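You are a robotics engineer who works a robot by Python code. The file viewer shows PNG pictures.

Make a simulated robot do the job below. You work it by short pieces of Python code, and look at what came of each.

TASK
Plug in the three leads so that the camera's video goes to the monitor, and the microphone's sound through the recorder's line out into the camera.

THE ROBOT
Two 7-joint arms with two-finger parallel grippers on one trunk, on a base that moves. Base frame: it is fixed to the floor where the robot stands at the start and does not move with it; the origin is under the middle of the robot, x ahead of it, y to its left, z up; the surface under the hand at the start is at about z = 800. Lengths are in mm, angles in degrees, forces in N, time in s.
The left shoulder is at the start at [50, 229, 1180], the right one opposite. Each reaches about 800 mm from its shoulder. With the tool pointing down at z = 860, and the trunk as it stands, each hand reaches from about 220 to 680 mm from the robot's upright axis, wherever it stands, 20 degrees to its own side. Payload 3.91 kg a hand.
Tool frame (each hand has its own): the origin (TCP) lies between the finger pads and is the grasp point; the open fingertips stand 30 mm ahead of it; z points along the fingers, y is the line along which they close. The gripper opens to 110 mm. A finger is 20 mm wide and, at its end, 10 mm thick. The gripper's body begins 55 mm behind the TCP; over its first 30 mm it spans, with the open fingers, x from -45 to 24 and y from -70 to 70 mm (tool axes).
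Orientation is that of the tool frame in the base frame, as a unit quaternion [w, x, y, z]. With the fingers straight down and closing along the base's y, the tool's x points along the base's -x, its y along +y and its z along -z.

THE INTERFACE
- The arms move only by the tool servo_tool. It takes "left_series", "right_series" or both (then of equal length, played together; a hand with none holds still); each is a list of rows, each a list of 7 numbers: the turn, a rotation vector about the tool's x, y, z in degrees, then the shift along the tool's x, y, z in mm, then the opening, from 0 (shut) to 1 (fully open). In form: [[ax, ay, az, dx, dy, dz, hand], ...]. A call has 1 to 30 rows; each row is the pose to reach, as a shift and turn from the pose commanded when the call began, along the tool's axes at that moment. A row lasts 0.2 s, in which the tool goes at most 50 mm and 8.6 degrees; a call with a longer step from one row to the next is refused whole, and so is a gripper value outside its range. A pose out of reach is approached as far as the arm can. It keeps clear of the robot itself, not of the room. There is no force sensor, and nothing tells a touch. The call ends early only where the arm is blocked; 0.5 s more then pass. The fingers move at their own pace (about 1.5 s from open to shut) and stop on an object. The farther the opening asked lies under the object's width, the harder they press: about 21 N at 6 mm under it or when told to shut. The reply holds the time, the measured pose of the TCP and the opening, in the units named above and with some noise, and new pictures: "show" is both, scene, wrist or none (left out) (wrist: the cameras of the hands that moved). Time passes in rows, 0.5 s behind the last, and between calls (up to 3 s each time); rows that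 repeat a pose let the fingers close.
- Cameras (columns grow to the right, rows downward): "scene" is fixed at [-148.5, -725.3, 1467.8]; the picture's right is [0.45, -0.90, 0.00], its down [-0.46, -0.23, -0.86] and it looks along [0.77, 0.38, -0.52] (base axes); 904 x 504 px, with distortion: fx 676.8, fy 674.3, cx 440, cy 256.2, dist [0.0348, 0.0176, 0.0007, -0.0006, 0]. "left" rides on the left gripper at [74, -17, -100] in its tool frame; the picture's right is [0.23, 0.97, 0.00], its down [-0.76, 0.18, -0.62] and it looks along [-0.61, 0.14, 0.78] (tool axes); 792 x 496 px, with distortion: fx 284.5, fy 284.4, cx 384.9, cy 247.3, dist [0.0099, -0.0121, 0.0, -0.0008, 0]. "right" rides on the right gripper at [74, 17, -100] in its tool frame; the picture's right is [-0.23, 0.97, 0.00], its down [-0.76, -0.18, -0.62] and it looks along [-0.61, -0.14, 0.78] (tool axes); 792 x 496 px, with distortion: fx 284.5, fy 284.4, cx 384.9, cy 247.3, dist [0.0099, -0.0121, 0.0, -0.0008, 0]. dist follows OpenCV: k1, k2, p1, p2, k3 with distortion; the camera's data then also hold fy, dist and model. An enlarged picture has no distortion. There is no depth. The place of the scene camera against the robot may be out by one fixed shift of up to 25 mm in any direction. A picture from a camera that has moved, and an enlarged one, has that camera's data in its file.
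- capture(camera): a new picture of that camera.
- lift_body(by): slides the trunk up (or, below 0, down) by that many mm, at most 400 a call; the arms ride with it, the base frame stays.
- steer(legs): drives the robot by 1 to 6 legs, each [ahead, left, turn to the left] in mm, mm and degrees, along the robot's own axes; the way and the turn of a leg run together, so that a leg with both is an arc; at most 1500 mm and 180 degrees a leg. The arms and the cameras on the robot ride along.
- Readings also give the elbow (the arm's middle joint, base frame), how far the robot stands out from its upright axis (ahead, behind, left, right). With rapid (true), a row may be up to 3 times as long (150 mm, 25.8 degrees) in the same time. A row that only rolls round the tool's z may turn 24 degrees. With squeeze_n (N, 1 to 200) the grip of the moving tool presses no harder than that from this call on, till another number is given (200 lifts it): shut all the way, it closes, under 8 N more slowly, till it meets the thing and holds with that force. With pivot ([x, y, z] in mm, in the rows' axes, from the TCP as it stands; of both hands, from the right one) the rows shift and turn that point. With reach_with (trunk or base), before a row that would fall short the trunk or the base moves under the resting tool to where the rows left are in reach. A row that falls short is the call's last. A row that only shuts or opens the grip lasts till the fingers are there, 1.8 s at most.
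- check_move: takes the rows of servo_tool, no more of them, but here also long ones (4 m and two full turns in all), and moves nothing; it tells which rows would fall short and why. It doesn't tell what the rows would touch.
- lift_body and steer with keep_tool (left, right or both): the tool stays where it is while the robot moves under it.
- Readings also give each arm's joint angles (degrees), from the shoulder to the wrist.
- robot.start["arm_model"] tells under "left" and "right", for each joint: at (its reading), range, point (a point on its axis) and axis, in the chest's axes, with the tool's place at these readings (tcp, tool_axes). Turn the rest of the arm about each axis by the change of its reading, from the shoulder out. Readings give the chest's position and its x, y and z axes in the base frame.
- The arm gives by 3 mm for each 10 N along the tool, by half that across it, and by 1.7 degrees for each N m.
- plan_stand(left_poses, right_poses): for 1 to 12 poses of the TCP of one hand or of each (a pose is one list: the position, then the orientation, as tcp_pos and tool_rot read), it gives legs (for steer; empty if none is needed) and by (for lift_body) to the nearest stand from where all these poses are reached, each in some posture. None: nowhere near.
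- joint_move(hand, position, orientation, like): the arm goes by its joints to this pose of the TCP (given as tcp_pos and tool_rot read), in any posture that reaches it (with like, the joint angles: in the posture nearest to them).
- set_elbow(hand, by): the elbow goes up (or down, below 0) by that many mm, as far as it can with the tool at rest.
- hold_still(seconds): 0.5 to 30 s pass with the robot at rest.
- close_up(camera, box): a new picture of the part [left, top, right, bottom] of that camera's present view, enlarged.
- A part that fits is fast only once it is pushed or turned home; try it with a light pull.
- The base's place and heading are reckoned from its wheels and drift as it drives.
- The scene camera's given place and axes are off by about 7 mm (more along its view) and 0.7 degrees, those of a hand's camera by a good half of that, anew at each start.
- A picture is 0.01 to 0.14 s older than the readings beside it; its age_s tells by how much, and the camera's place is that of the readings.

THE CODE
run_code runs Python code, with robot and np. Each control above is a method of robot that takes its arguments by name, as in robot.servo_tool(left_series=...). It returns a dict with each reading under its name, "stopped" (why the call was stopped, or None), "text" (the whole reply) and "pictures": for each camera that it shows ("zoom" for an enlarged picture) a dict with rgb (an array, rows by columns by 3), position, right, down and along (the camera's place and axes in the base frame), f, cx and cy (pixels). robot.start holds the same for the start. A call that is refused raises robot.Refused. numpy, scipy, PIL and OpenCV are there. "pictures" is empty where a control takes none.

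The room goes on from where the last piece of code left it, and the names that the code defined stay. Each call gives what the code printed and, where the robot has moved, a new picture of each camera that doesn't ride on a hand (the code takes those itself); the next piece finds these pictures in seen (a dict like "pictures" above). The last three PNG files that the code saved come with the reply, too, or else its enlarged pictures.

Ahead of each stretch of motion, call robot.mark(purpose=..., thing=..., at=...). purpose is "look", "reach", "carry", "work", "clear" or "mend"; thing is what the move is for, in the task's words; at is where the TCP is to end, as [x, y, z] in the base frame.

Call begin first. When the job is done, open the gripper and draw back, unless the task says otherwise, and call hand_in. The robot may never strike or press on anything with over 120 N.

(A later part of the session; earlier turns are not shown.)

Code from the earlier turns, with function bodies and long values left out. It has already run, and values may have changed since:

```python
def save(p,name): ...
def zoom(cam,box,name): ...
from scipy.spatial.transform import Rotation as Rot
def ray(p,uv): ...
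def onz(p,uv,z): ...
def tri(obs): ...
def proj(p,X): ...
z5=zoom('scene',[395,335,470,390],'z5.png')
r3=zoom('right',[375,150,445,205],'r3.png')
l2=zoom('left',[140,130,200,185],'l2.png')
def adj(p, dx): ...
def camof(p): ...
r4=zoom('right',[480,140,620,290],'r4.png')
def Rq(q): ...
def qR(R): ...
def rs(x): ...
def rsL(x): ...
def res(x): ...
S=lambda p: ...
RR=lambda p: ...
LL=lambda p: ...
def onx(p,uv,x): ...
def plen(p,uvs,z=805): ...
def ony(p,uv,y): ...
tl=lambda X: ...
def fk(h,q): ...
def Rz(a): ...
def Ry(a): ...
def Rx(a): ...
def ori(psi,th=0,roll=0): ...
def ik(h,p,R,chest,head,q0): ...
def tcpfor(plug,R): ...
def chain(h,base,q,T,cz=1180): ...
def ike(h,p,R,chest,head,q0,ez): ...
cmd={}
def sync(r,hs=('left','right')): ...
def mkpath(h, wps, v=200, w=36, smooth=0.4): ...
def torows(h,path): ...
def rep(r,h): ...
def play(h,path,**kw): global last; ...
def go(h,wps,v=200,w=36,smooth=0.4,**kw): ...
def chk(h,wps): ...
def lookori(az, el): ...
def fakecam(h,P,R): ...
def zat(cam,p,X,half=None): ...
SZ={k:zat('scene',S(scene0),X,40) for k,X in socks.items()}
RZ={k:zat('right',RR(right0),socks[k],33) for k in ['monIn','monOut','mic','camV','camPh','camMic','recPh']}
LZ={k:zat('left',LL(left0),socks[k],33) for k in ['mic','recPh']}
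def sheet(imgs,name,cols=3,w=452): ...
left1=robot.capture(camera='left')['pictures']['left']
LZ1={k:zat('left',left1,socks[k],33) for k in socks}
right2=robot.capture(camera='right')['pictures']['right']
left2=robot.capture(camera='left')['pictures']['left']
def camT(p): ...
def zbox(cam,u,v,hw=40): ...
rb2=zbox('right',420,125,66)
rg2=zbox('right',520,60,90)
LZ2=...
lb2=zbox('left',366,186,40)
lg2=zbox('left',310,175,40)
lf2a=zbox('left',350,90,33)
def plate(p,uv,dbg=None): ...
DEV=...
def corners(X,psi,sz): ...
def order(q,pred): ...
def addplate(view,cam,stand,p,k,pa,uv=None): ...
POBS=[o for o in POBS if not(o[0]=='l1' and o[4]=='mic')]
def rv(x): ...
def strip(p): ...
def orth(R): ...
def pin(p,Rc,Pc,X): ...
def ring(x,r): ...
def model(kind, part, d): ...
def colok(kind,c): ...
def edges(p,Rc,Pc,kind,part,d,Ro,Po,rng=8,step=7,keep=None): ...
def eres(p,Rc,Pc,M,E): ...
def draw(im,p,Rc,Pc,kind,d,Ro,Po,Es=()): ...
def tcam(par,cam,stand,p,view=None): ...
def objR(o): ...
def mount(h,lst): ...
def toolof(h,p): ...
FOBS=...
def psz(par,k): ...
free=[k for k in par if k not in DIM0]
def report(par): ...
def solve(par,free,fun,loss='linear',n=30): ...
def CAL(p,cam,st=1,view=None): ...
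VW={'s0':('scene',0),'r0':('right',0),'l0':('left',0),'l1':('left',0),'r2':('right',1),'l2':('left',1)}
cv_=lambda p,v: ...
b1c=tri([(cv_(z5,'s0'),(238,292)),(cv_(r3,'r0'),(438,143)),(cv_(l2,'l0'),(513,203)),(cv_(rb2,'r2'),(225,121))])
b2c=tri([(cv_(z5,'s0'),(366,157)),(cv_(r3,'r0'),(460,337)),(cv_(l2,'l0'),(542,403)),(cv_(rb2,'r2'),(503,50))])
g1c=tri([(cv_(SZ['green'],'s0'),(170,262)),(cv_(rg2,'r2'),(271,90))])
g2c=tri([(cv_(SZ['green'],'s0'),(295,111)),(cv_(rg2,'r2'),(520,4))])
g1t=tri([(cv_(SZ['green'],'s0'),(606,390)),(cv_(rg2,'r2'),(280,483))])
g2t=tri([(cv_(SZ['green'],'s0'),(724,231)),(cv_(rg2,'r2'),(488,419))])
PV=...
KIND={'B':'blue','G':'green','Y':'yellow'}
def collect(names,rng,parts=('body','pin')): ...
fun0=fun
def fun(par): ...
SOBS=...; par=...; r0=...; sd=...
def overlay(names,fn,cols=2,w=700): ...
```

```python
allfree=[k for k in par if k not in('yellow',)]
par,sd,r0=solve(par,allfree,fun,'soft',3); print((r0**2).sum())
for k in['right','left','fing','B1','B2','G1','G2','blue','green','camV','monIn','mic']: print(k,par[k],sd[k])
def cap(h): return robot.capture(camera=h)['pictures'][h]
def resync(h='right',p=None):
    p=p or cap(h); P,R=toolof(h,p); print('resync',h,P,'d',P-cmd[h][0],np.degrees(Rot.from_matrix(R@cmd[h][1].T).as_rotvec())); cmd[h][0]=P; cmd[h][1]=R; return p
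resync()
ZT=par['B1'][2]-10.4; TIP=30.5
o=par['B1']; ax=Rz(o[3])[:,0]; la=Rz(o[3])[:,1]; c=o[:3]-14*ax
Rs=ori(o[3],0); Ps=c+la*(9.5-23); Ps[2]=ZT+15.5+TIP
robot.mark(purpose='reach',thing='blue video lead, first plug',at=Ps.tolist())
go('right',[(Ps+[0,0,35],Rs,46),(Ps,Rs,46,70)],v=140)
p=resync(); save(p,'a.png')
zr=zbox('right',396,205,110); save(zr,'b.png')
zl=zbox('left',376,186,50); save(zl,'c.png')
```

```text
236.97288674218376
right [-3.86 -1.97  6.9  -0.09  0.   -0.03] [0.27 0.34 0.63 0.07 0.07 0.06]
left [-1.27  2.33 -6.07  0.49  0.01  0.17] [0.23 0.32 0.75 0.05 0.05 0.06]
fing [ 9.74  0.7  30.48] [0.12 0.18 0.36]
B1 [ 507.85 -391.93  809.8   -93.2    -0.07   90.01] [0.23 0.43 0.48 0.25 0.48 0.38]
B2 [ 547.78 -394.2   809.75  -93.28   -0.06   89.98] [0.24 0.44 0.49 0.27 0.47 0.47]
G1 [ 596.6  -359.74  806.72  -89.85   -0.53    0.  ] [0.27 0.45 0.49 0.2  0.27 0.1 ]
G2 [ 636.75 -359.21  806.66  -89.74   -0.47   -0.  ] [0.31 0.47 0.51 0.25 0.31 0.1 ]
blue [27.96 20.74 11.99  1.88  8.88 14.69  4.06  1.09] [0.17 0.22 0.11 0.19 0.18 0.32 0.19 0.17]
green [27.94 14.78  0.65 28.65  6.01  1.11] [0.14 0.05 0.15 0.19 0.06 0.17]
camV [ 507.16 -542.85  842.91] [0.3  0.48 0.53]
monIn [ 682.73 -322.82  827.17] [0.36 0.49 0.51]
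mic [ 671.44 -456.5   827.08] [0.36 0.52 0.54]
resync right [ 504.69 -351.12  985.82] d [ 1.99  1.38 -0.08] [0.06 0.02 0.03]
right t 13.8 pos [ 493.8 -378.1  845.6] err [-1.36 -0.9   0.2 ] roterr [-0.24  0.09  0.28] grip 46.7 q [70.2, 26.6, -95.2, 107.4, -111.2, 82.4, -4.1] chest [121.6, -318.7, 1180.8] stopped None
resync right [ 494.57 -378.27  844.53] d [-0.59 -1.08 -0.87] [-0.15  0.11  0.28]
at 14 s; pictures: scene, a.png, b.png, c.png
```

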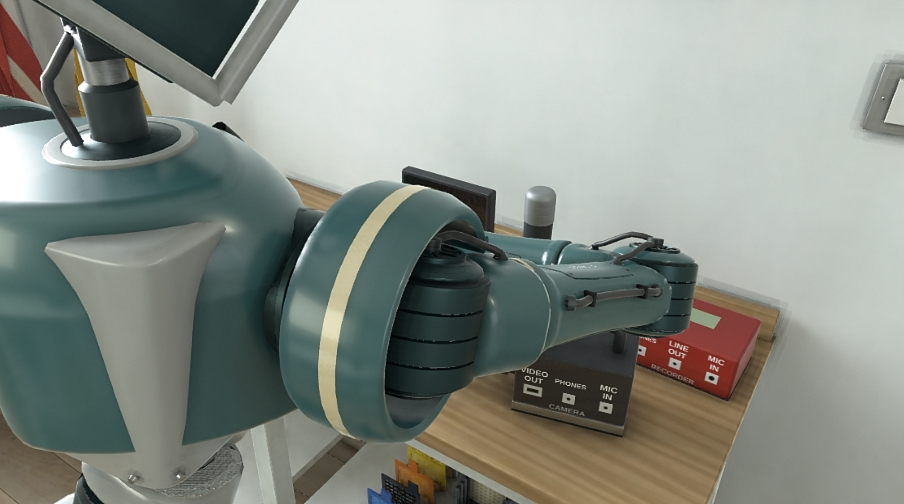

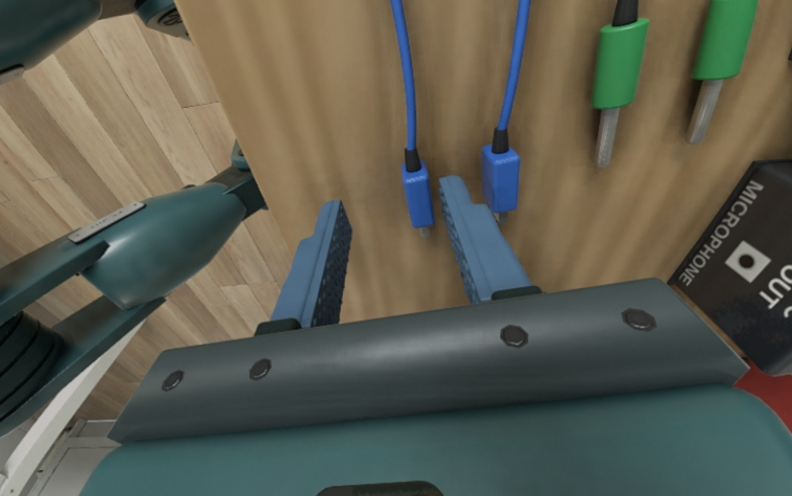

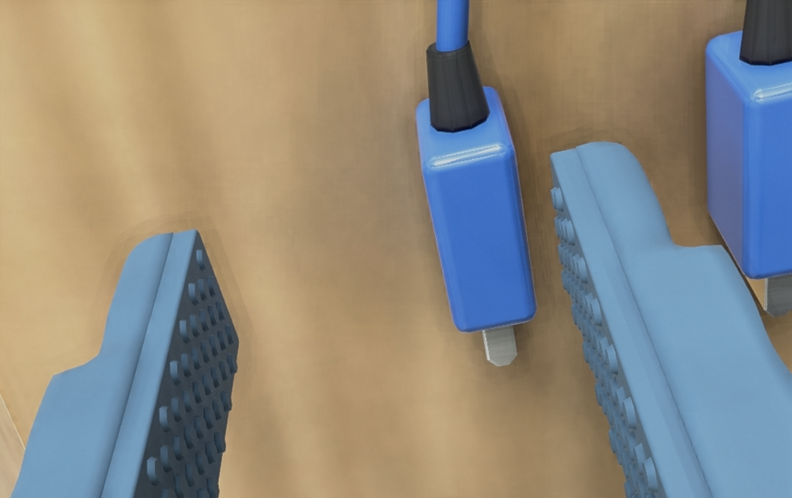

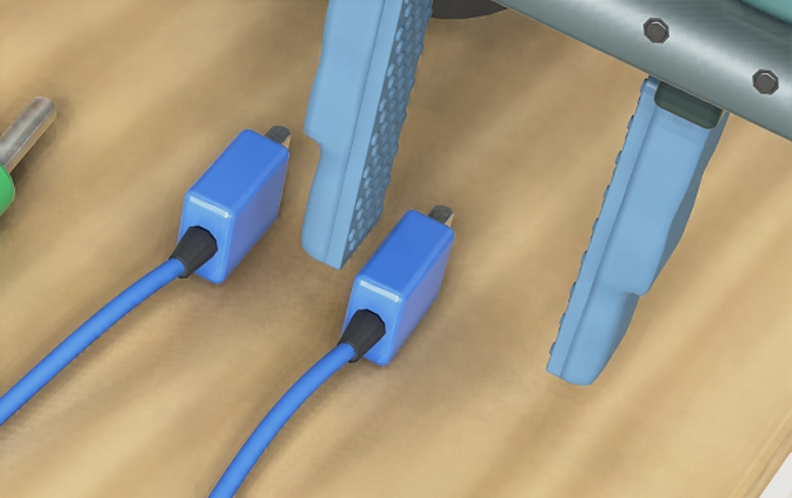

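```python
p3=p
rm=zbox('right',747,260,45)
VW['r3']=('right',1); VW['l3']=('left',1); par['vr3']=np.zeros(6); par['vl3']=par['vl2'].copy()
addplate('r3','right',1,rm,'mic',CAL(rm,'right'))
rg3=zbox('right',670,90,120)
lm=zbox('left',314,123,33); addplate('l3','left',1,lm,'mic',CAL(lm,'left'))
PV['B1']=PV['B1']+[('r3',zr),('l3',zl)]; PV['B2']=PV['B1']; PV['G1']=PV['G1']+[('r3',rg3)]; PV['G2']=PV['G1']
FOBS+=[('r3','right',1,zr,'right',p3,(1,1),23.3,(551,153)),('r3','right',1,zr,'right',p3,(1,-1),23.3,(196,229)),('r3','right',1,zr,'right',p3,(-1,-1),23.3,(239,342)),
 ('l3','left',1,zl,'right',p3,(1,1),23.3,(340,269)),('l3','left',1,zl,'right',p3,(1,-1),23.3,(546,369))]
allfree=[k for k in par if k not in('yellow',)]
for rng_ in(10,5):
    SOBS=collect(['B1','B2','G1','G2'],rng_); par,sd,r0=solve(par,allfree,fun,'soft',3); print((r0**2).sum(),len(r0))
for k in['right','left','fing','B1','B2','G1','G2','camV','monIn','mic','vr3','vl3','vr2','vl2']: print(k,par[k],sd[k])
report(par)
```

```text
855.1224962091228 3128
386.3290560218056 3134
right [-3.85 -1.63  5.96 -0.07 -0.04 -0.  ] [0.21 0.26 0.51 0.06 0.06 0.06]
left [-1.2   2.63 -7.41  0.47  0.01  0.16] [0.22 0.3  0.61 0.05 0.05 0.06]
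fing [ 9.8   0.95 30.18] [0.11 0.14 0.32]
B1 [ 507.69 -391.88  809.51  -93.25   -0.06   90.08] [0.18 0.34 0.42 0.2  0.43 0.34]
B2 [ 547.73 -394.25  809.42  -93.3    -0.06   90.  ] [0.2  0.35 0.44 0.24 0.45 0.41]
G1 [ 596.74 -359.72  806.35  -90.     -0.75   -0.  ] [0.22 0.35 0.44 0.19 0.26 0.1 ]
G2 [ 637.04 -359.23  806.2   -89.88   -0.65   -0.  ] [0.25 0.37 0.46 0.23 0.27 0.1 ]
camV [ 506.86 -543.23  842.64] [0.27 0.39 0.48]
monIn [ 683.24 -322.91  826.69] [0.29 0.4  0.46]
mic [ 671.79 -456.93  826.6 ] [0.29 0.42 0.48]
vr3 [ 0.18  0.2   0.43  0.   -0.06 -0.01] [0.2  0.22 0.24 0.05 0.05 0.04]
vl3 [-0.14  0.27  0.12  0.   -0.02  0.05] [0.26 0.28 0.28 0.04 0.04 0.04]
vr2 [ 0.25 -0.35 -0.1  -0.03 -0.01  0.01] [0.23 0.24 0.22 0.05 0.05 0.04]
vl2 [ 0.29  0.06  0.39  0.04 -0.01  0.04] [0.25 0.24 0.27 0.04 0.04 0.04]
s0 monIn [-0.1  0.3] 0.2 | s0 mic [-0.1  0. ] 0.2 | s0 recLine [0.  0.1] 0.2 | s0 recMic [0. 0.] 0.7 | s0 camV [0.1 0. ] 0.7 | s0 camMic [-0.   0.1] 0.3 | s0 monOut [ 0.1 -0.1] 0.3 | s0 camPh [ 0.  -0.1] 0.4 | r0 monIn [-0.   0.2] 0.3 | r0 monOut [0.3 0.1] 0.6 | r0 mic [-0.2 -0.1] 0.3 | r0 camV [ 0.  -0.1] 0.6 | r0 camMic [-0.   0.1] 0.3 | r0 recPh [0.2 0.2] 0.3 | l0 mic [ 0.3 -0.1] 0.2 | l0 recPh [-0.1 -0.1] 0.2 | l1 monIn [-0.1 -0.2] 0.5 | l1 monOut [-0.1  0.2] 0.3 | l1 recLine [-0.2 -0.1] 0.3 | l1 recPh [0.1 0. ] 0.2 | r2 mic [-0.1  0. ] 0.3 | l2 mic [-0.3 -0.2] 0.4 | l2 monIn [0.  0.1] 0.5 | l2 monOut [ 0.1 -0.2] 0.7 | l2 recLine [0.1 0.3] 0.4 | l1 mic [0.2 0.1] 0.2 | r3 mic [-0.   0.1] 0.4 | l3 mic [-0.3 -0.2] 0.5 | 
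r0 right (np.int64(1), np.float64(1.0)) [-0.5 -0.3]
r0 right (np.int64(-1), np.float64(1.0)) [-1.2 -0.7]
r0 right (np.int64(1), np.float64(-1.0)) [-0.5 -0.8]
r0 right (np.int64(-1), np.float64(-1.0)) [0.2 0. ]
l0 left (np.int64(1), np.float64(-1.0)) [1.8 2. ]
l0 left (np.int64(-1), np.float64(-1.0)) [ 1.7 -0.3]
l0 left (np.int64(1), np.float64(1.0)) [-2.6  0.4]
l0 left (np.int64(-1), np.float64(1.0)) [-1.9 -1.5]
s0 right (1, 1) [-1.   1.3]
s0 right (-1, 1) [-0.2 -0.3]
l2 right (1, 1) [-4.5 -0.7]
l2 right (-1, 1) [-1.6 -5.3]
l2 right (1, -1) [ 0.7 -0.9]
r3 right (1, 1) [-1.8  0.9]
r3 right (1, -1) [ 0.2 -0.3]
r3 right (-1, -1) [-0.4  0.1]
l3 right (1, 1) [0.6 3.2]
l3 right (1, -1) [1.2 3.8]
at 14 s; pictures: 098_zoom.png, 099_zoom.png, 100_zoom.png
```

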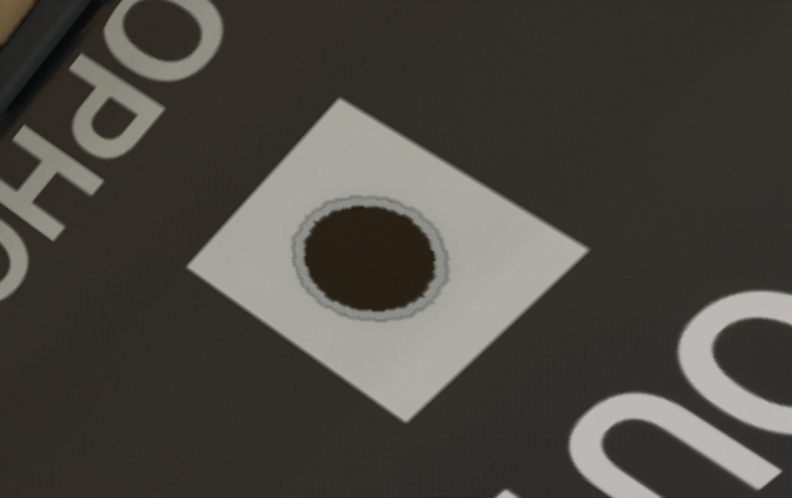

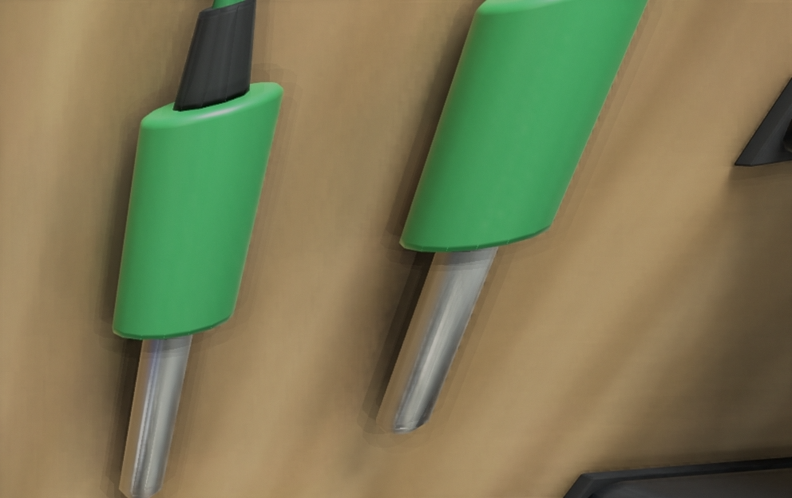

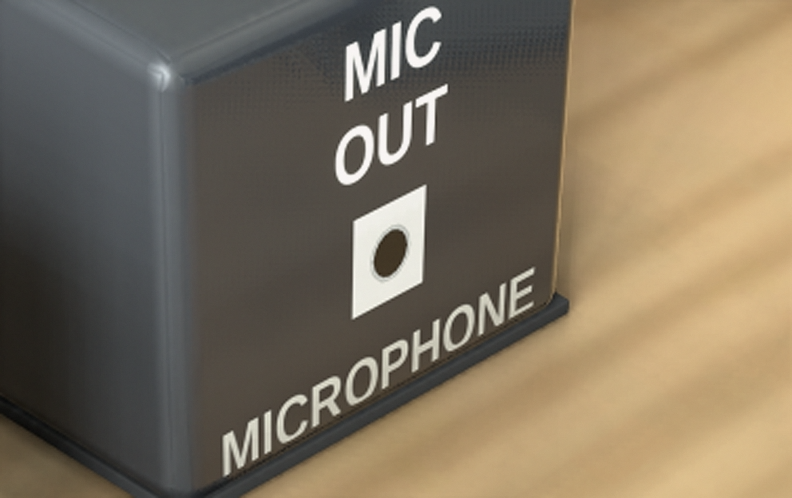

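```python
ZT=799.1; TIP=30.2
P=cmd['right'][0].copy(); up=np.array([0,0,1.])
robot.mark(purpose='work',thing='blue video lead, first plug (tip it flat)',at=(P-22*la+7*up).tolist())
go('right',[(P-3.4*la,None,None),(P-8.5*la+3.5*up,None,None),(P-15*la+6*up,None,None),(P-22*la+7*up,None,None)],v=28,smooth=0.2)
p=resync()
zr=zbox('right',410,195,110); save(zr,'b.png')
zl=zbox('left',386,186,50); save(zl,'c.png')
```

```text
right t 15.3 pos [ 472.8 -376.4  852.5] err [0.2  0.65 0.97] roterr [-0.1  -0.02 -0.16] grip 46.7 q [70.2, 27.1, -95.4, 112.1, -111.9, 83.8, 0.0] chest [121.6, -318.7, 1180.8] stopped None
resync right [ 473.47 -376.19  850.79] d [ 0.87  0.85 -0.74] [ 0.01 -0.06 -0.15]
at 15 s; pictures: scene, b.png, c.png
```

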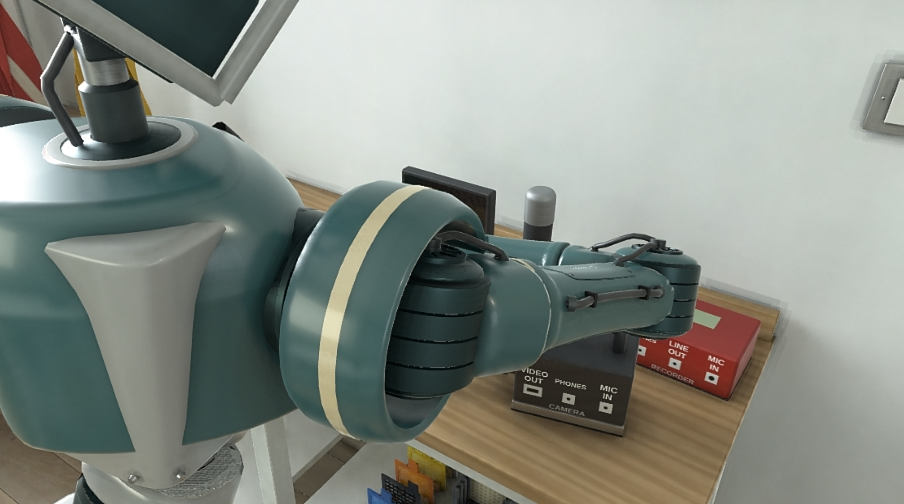

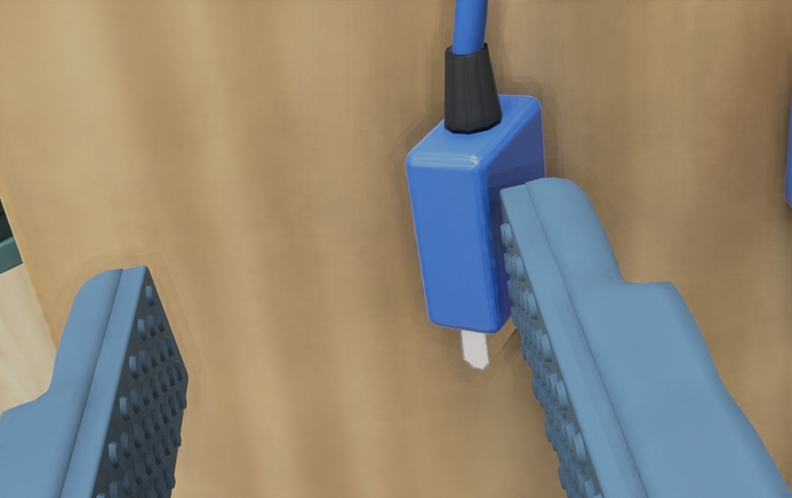

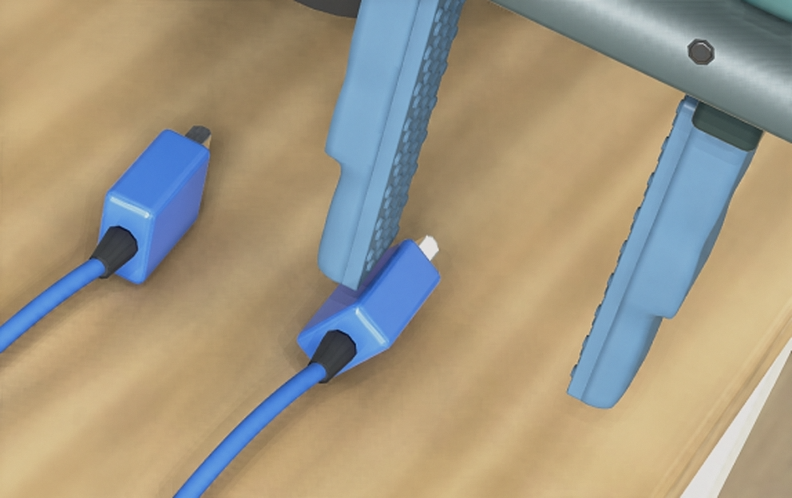

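```python
def fitplug(kind,o,views,prior=None,rngs=(20,10,5),parts=('body','pin'),fn='a.png',keep=None,cols=2,w=700):
    # views: calibrated pictures
    q={'o':np.array(o,float)}; o0=q['o'].copy(); d=par[kind]; pr=np.array(prior if prior is not None else [10,10,10,15,10,40 if kind=='blue' else 0.01])
    for n,rg in enumerate(rngs):
        Es=[(p,part,edges(p,*camT(p),kind,part,d,objR(q['o']),q['o'][:3],rg,keep=None if keep is None else keep[i])) for i,p in enumerate(views) for part in parts if part=='body' or rg<=10]
        def f(q):
            Ro=objR(q['o']); return np.concatenate([(q['o']-o0)/pr]+[eres(p,*camT(p),model(kind,part,d)@Ro.T+q['o'][:3],E)/(2.0 if part=='body' else 3.5) for p,part,E in Es if len(E)])
        q,s_,r0=solve(q,['o'],f,'soft',8)
    print('fit',q['o'],'sd',s_['o'],'rms',np.sqrt((r0[6:]**2).mean()).round(2),len(r0))
    if fn: sheet([draw(np.asarray(p['rgb']).copy(),p,*camT(p),kind,d,objR(q['o']),q['o'][:3],[E for pp,_,E in Es if pp is p]) for p in views],fn,cols,w)
    return q['o']
cr=CAL(zr,'right'); cl=CAL(zl,'left',1,'l3')
cb=tri([(cr,(470,52)),(cl,(320,372))]); print(cb)
o=fitplug('blue',np.r_[cb[0]+38*ax,-93,0,135],[cr,cl],rngs=(30,15,10,5))
P,R=toolof('right',p); print('finger edge',P+R@[0,23.3,TIP], 'in plug frame',objR(o).T@(P+R@[0,23.3,TIP]-o[:3]))
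zl2=zbox('left',386,186,50); print(np.abs(zl2['rgb'].astype(int)-zl['rgb']).mean())
save(cap('left'),'b.png')
```

```text
(array([ 498.13, -352.39,  811.77]), array([0.24, 0.24]))
fit [ 494.66 -388.96  811.84  -94.86    1.76  121.32] sd [0.09 0.17 0.27 0.28 0.69 0.44] rms 0.55 131
finger edge [ 496.71 -377.51  820.57] in plug frame [-11.84   6.59  -5.26]
8.859901728124619
at 15 s; pictures: a.png, b.png
```

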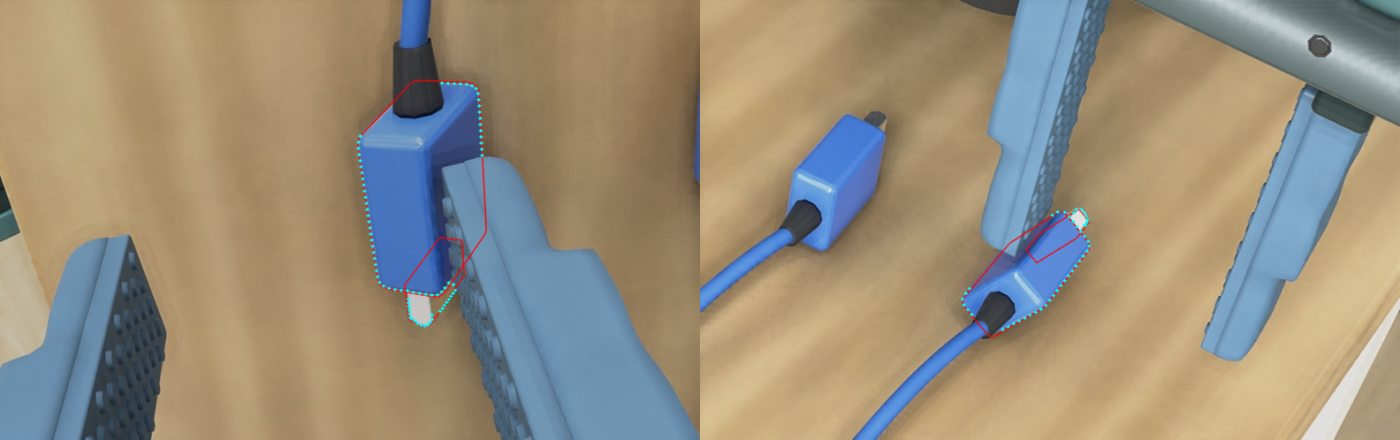

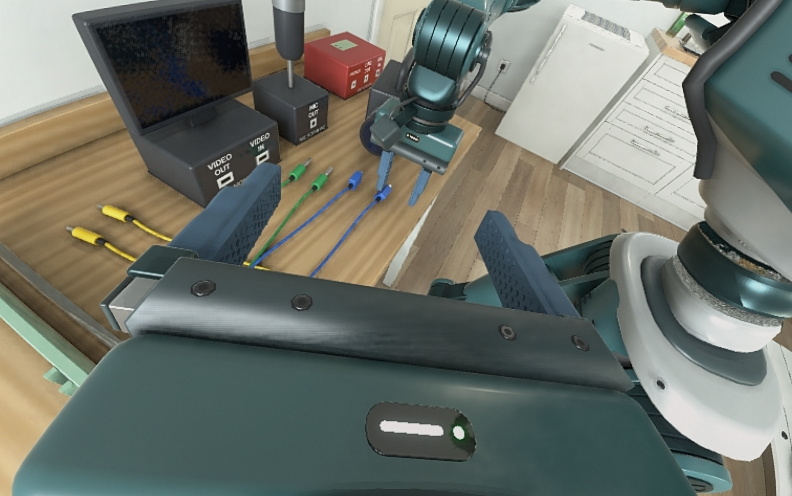

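```python
P=cmd['right'][0].copy()
robot.mark(purpose='work',thing='blue video lead, first plug (tip it flat)',at=(P-11*la).tolist())
go('right',[(P-5*la+0.6*up,None,None),(P-11*la,None,None)],v=45,smooth=0.2)
p=resync()
zr=zbox('right',410,195,110); zl=zbox('left',390,188,50)
cr=CAL(zr,'right'); cl=CAL(zl,'left',1,'l3')
sheet([zr['rgb'],zl['rgb']],'b.png',2,700)
```

```text
right t 16.2 pos [ 460.8 -375.7  852.9] err [-1.69 -0.12  2.11] roterr [-0.11  0.04  0.15] grip 46.7 q [69.8, 27.2, -95.7, 114.2, -112.6, 84.2, 2.0] chest [121.6, -318.7, 1180.8] stopped None
resync right [ 462.08 -375.24  850.95] d [-0.41  0.34  0.16] [ 0.1  -0.01  0.07]
at 16 s; pictures: scene, b.png
```

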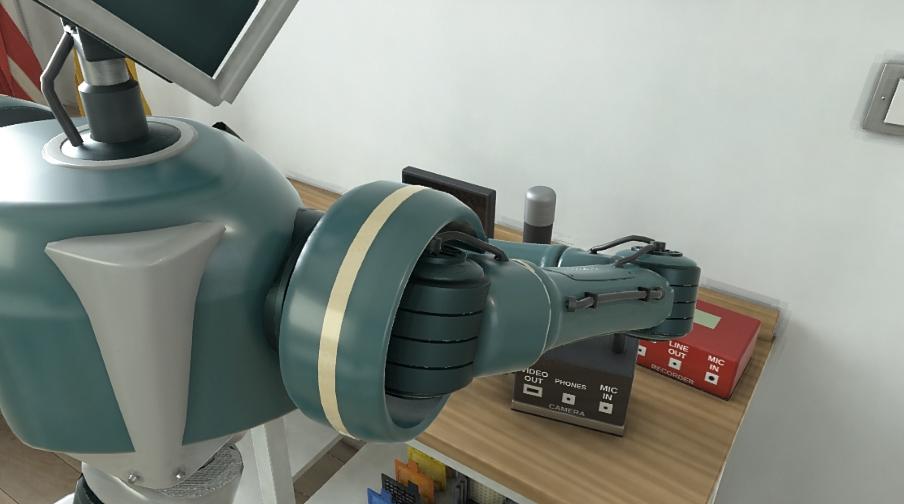

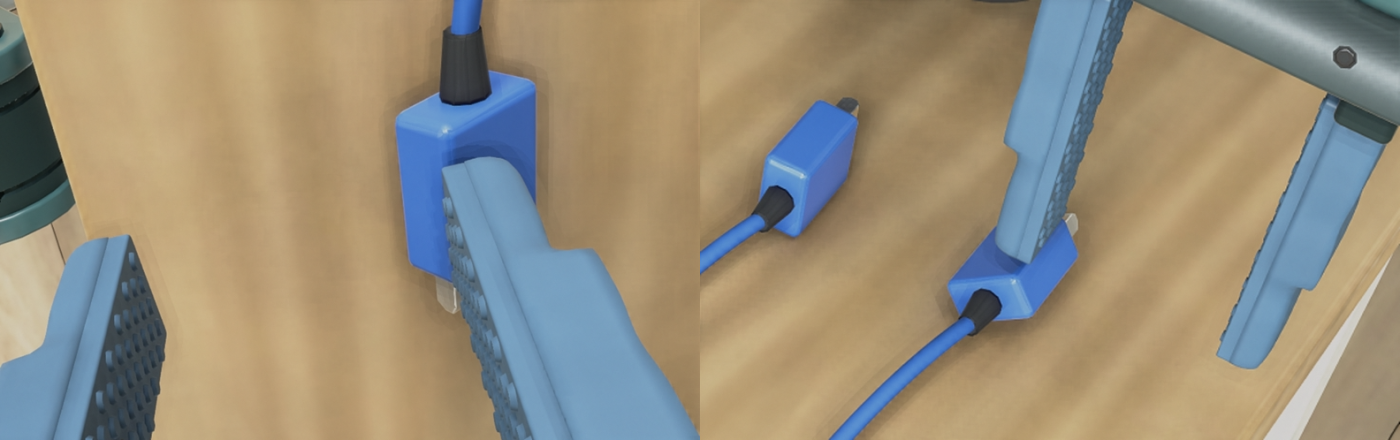

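```python
cb=tri([(cr,(466*792/700,28*792/700)),(cl,((966-700)*792/700,321*792/700))]); print(cb)
o=fitplug('blue',np.r_[cb[0]+38*Rz(-95)[:,0],-95,0,150],[cr,cl],rngs=(30,15,10,5),parts=('body',))
P,R=toolof('right',p); print('finger edge',P+R@[0,23.3,TIP], 'in plug frame',[objR(o).T@(P+R@[x,23.3,TIP]-o[:3]) for x in(-10,10)])
cs=np.array([[x,y,z] for x in(0,-28) for y in(-10.5,10.5) for z in(-6,6)])@objR(o).T+o[:3]; print(cs)
```

```text
(array([ 494.36, -350.22,  813.55]), array([0.17, 0.17]))
fit [ 490.2  -388.52  810.82  -95.17    1.89  140.31] sd [0.1  0.19 0.36 0.34 0.87 0.57] rms 0.57 107
finger edge [ 485.33 -376.47  820.73] in plug frame [array([-1.89, 10.57, -4.04]), array([-21.87,  10.73,  -3.04])]
[[ 502.07 -389.52  808.74]
 [ 494.46 -388.53  799.51]
 [ 485.93 -388.51  822.14]
 [ 478.33 -387.51  812.91]
 [ 504.59 -361.65  809.66]
 [ 496.98 -360.66  800.43]
 [ 488.46 -360.64  823.06]
 [ 480.85 -359.64  813.84]]
at 16 s; pictures: a.png
```

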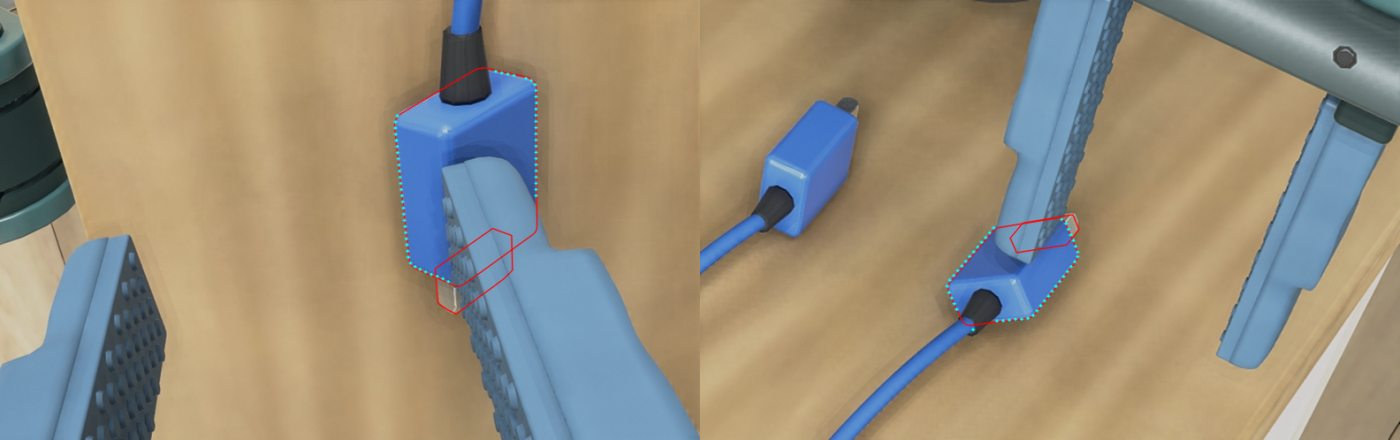

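```python
P=cmd['right'][0].copy()
robot.mark(purpose='work',thing='blue video lead, first plug (tip it flat)',at=(P-8*la-9*up).tolist())
go('right',[(P-4.5*la-3*up,None,None),(P-8*la-9*up,None,None)],v=28,smooth=0.2)
p=resync()
def two(ur=(410,195,110),ul=(390,188,50),fn='b.png'):
    global zr,zl,cr,cl
    zr=zbox('right',*ur); zl=zbox('left',*ul); cr=CAL(zr,'right'); cl=CAL(zl,'left',1,'l3')
    if fn: sheet([zr['rgb'],zl['rgb']],fn,2,792)
two()
o=fitplug('blue',np.r_[484,-388,805.5,-95,0,178],[cr,cl],rngs=(30,15,10,5),parts=('body',))
```

```text
right t 17.3 pos [ 454.4 -375.3  844.6] err [ 0.3  -0.51  2.65] roterr [-0.29  0.13  0.08] grip 46.7 q [68.7, 27.2, -96.7, 114.8, -114.2, 83.7, 3.0] chest [121.6, -318.7, 1180.8] stopped None
resync right [ 454.09 -375.1   842.64] d [-0.   -0.31  0.69] [-0.13  0.04  0.06]
fit [ 486.83 -388.79  806.18  -97.09   -1.31  173.26] sd [0.14 0.17 0.39 0.4  1.   1.35] rms 0.76 91
at 17 s; pictures: scene, b.png, a.png
```

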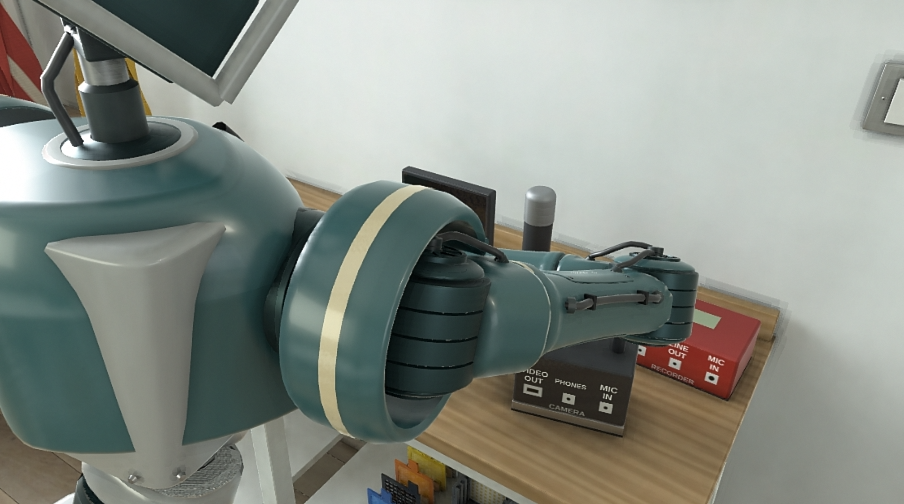

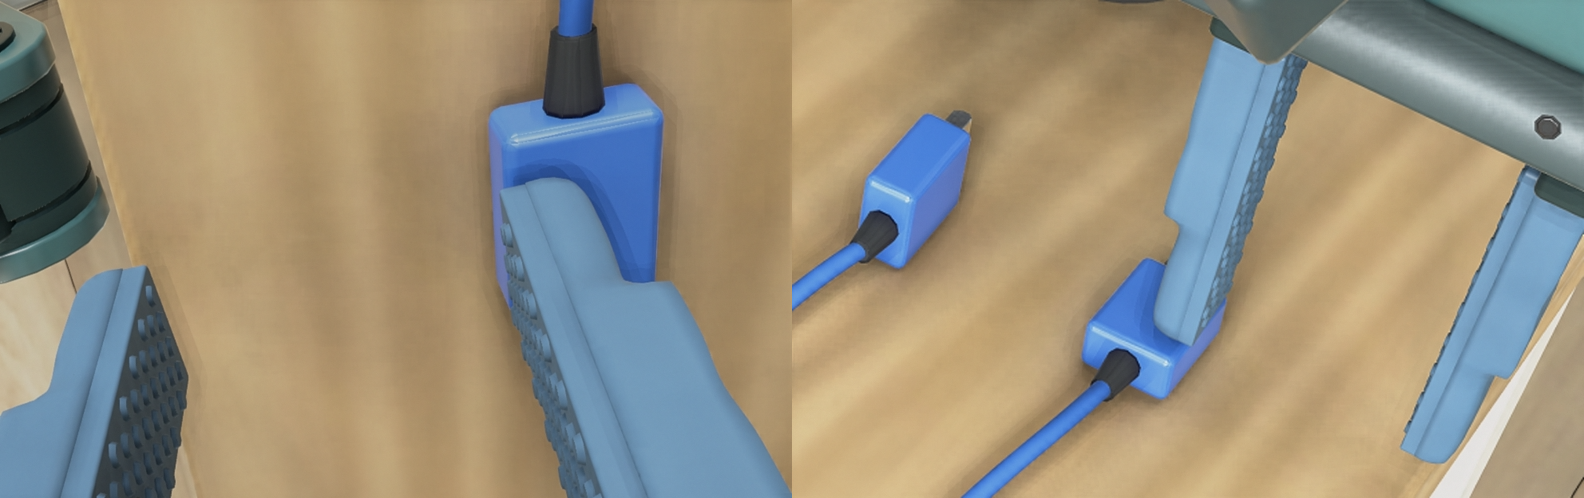

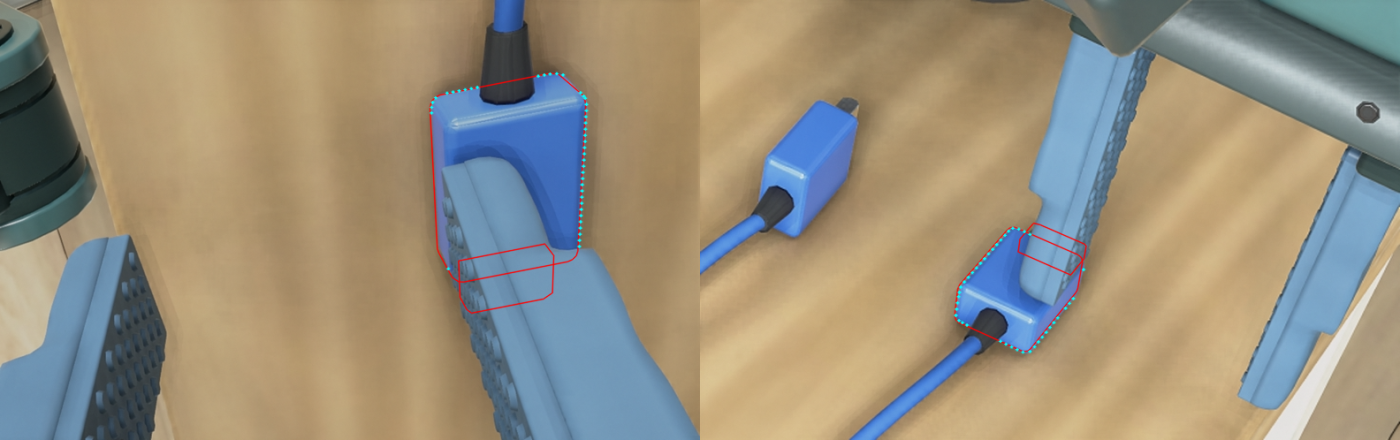

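```python
P=cmd['right'][0].copy()
robot.mark(purpose='work',thing='blue video lead, first plug (tip it flat)',at=(P+2.5*up).tolist())
R_=cmd['right'][1]
play('right',[(P-1.2*up,R_,46),(P-1.5*up,R_,46),(P+0.5*up,R_,46),(P+2.8*up,R_,46)])
p=resync(); two(fn=None)
o=fitplug('blue',np.r_[487,-388,806.5,-97,0,170],[cr,cl],rngs=(20,15,10,5),parts=('body',))
P,R=toolof('right',p); print('finger edge',P+R@[0,23.3,TIP], 'in plug frame',[objR(o).T@(P+R@[x,23.3,TIP]-o[:3]) for x in(-10,10)])
```

```text
right t 18.5 pos [ 453.4 -375.4  845.9] err [-0.69 -0.3   0.46] roterr [-0.08  0.    0.01] grip 46.7 q [68.8, 27.3, -96.5, 115.1, -113.9, 83.9, 3.1] chest [121.6, -318.7, 1180.8] stopped None
resync right [ 453.5  -374.76  845.39] d [-0.59  0.34 -0.04] [ 0.09 -0.08  0.05]
fit [ 486.24 -388.54  805.5   -97.15   -0.31  178.72] sd [0.16 0.16 0.44 0.42 1.12 1.23] rms 0.26 87
finger edge [ 476.77 -375.97  815.2 ] in plug frame [array([-1.27, 10.43, -9.48]), array([-21.21,  11.92,  -9.53])]
at 19 s; pictures: scene, a.png
```

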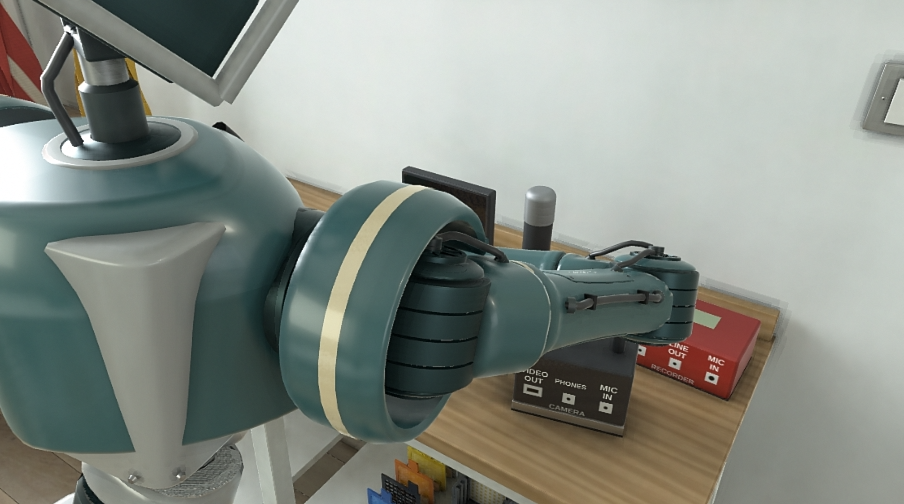

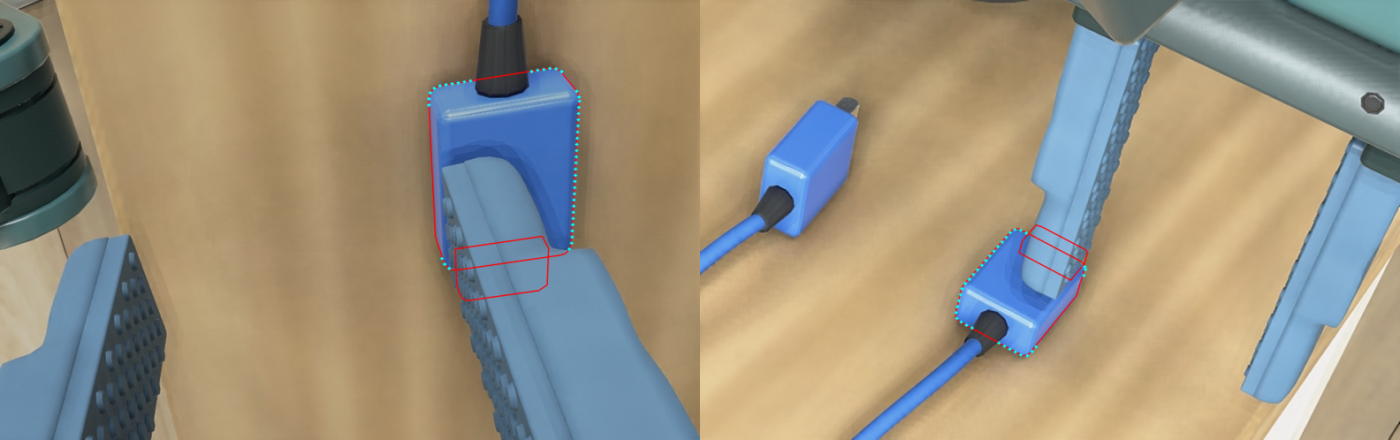

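```python
def grasp_pose(o,th,back=15.5,h=6.0,clear=1.3,roll=0):
    R=ori(o[3],th,roll); a=o[:3]-back*Rz(o[3])[:,0]; a[2]=ZT+h
    d=(h-clear-10*np.sin(np.radians(th)))/np.cos(np.radians(th))
    return a+R[:,2]*(d-TIP),R
ZT=799.3
Pg,Rg=grasp_pose(o,6); print(Pg)
robot.mark(purpose='reach',thing='blue video lead, first plug',at=Pg.tolist())
P=cmd['right'][0].copy()
path=mkpath('right',[(P+3*up+3*la,None,44),(Pg+18*up,Rg,34),(Pg+6*up,Rg,33,45),(Pg,Rg,33,30)],v=70,smooth=0.3)
play('right',path)
p=resync(); two((396,200,110),(386,188,50),fn=None)
o=fitplug('blue',o,[cr,cl],rngs=(15,10,5))
P,R=toolof('right',p); print('tip',P+R@[0,0,TIP],'plug in tool',R.T@(o[:3]-P))
```

```text
[ 488.51 -370.41  831.68]
right t 20.2 pos [ 488.4 -372.5  831.6] err [-0.11 -2.09 -0.08] roterr [-0.01  0.09 -0.41] grip 33.3 q [69.4, 21.8, -96.8, 103.9, -112.0, 87.0, 2.6] chest [121.6, -318.7, 1180.8] stopped None
resync right [ 488.71 -371.64  831.97] d [ 0.2  -1.23  0.29] [ 0.13  0.12 -0.47]
fit [ 486.61 -390.08  804.51  -96.42   -0.76  181.54] sd [0.07 0.14 0.16 0.25 0.37 0.6 ] rms 0.63 177
tip [ 488.23 -374.7   801.93] plug in tool [-15.64   0.43  29.22]
at 20 s; pictures: scene, a.png
```

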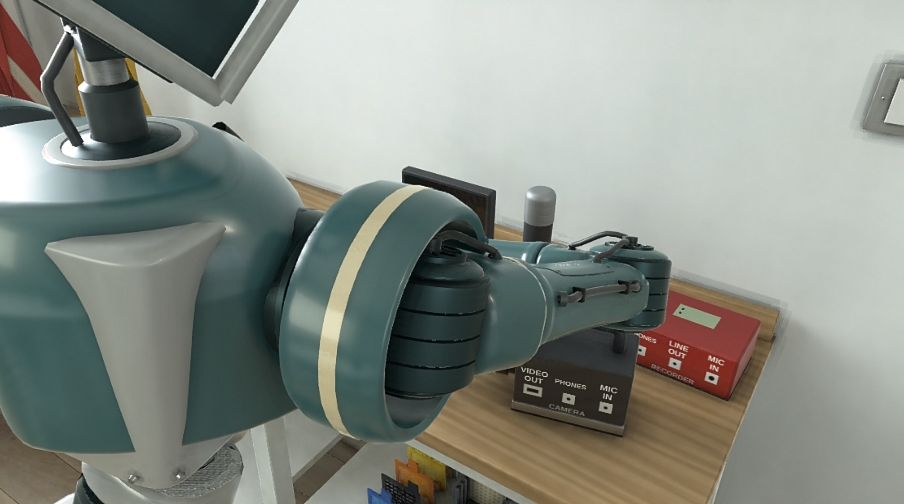

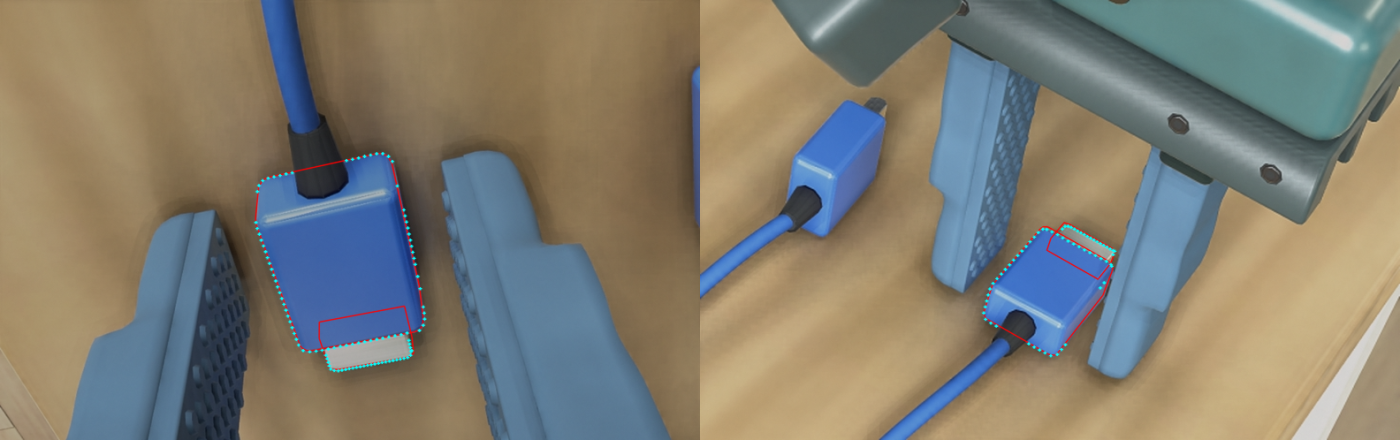

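```python
def grip(mm,h='right',n=1,**kw):
    P,R,_=cmd[h]; return play(h,[(P,R,mm)]*n,**kw)
def sockpose(k,gap,kind,roll=0):
    # wanted plug pose (front-face centre, rotation) with the tip 'gap' before the socket face
    R=Rz(par['h'+DEV[k]][0])@Rx(roll); l=par[kind][4 if kind=='blue' else 3]
    return par[k]-(l+gap)*R[:,0],R
def toolfor(Pp,Rp):
    R=Rp@HR.T; return Pp-R@HP,R
robot.mark(purpose='reach',thing='blue video lead, first plug',at=cmd['right'][0].tolist())
grip(0)
HR=ori(0,6).T; HP=np.array([-15.6,0,29.0])   # plug in tool axes
Pw,Rw=toolfor(*sockpose('camV',10,'blue')); print(Pw)
robot.mark(purpose='carry',thing='blue video lead to the camera VIDEO OUT',at=Pw.tolist())
P=cmd['right'][0].copy()
go('right',[(P+[-3,0,25],None,None,90),((462,-420,885),ori(-62,6),None),((448,-510,882),ori(-10,6),None),(Pw-15*Rz(6.8)[:,0]+2*up,Rw,None),(Pw,Rw,None,50)],v=150,w=38)
p=resync(); save(p,'a.png'); save(cap('left'),'c.png')
```

```text
right t 21.0 pos [ 488.4 -372.6  831.6] err [-0.31 -0.96 -0.37] roterr [-0.13 -0.03  0.06] grip 20.0 q [69.4, 21.8, -96.8, 104.0, -112.0, 86.9, 2.6] chest [121.6, -318.7, 1180.8] stopped None
[ 469.65 -547.55  869.85]
right t 25.1 pos [ 470.6 -547.9  870.6] err [ 0.95 -0.35  0.75] roterr [-0.14  0.25  0.14] grip 20.3 q [83.4, 60.7, -109.8, 127.5, -114.5, 69.6, -114.7] chest [122.2, -318.7, 1183.5] stopped None
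resync right [ 472.08 -545.89  869.24] d [ 2.43  1.66 -0.61] [-0.04  0.24  0.24]
at 25 s; pictures: scene, a.png, c.png
```

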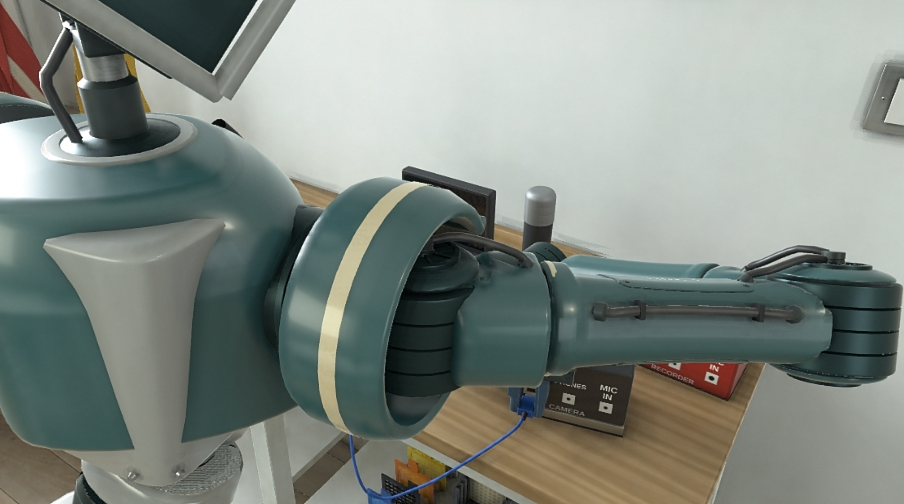

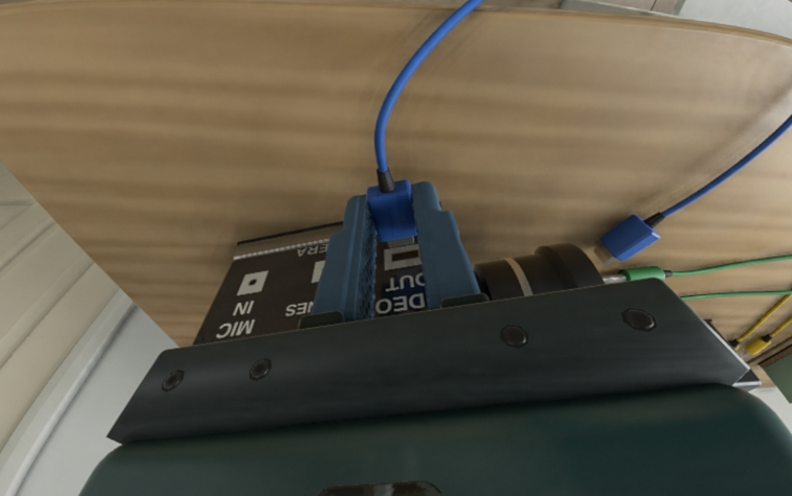

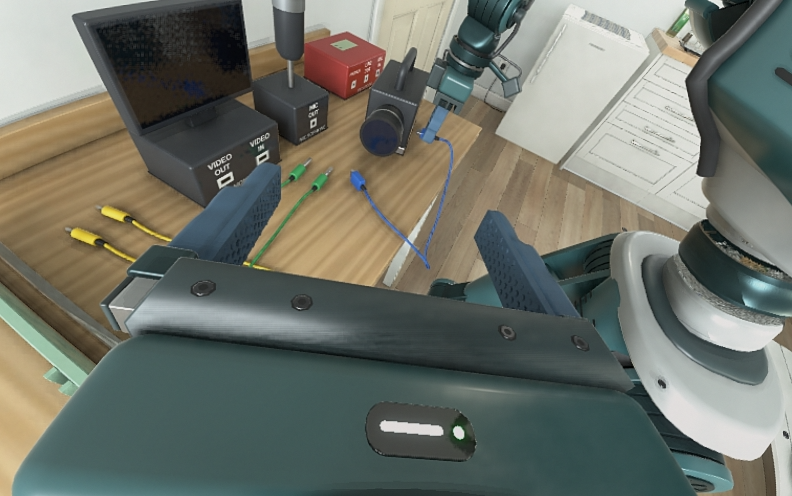

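```python
p4=p
zr=zbox('right',398,230,66); zl=zbox('left',418,135,33); zs=zbox('scene',530,395,40)
rmic=zbox('right',252,283,40); smic=zbox('scene',590,403,40); lm=zbox('left',314,123,33); lrec=zbox('left',366,80,33); lmon=zbox('left',226,180,33)
save(zr,'a.png'); save(zl,'b.png'); save(zs,'c.png')
```

```text
at 25 s; pictures: a.png, b.png, c.png
```

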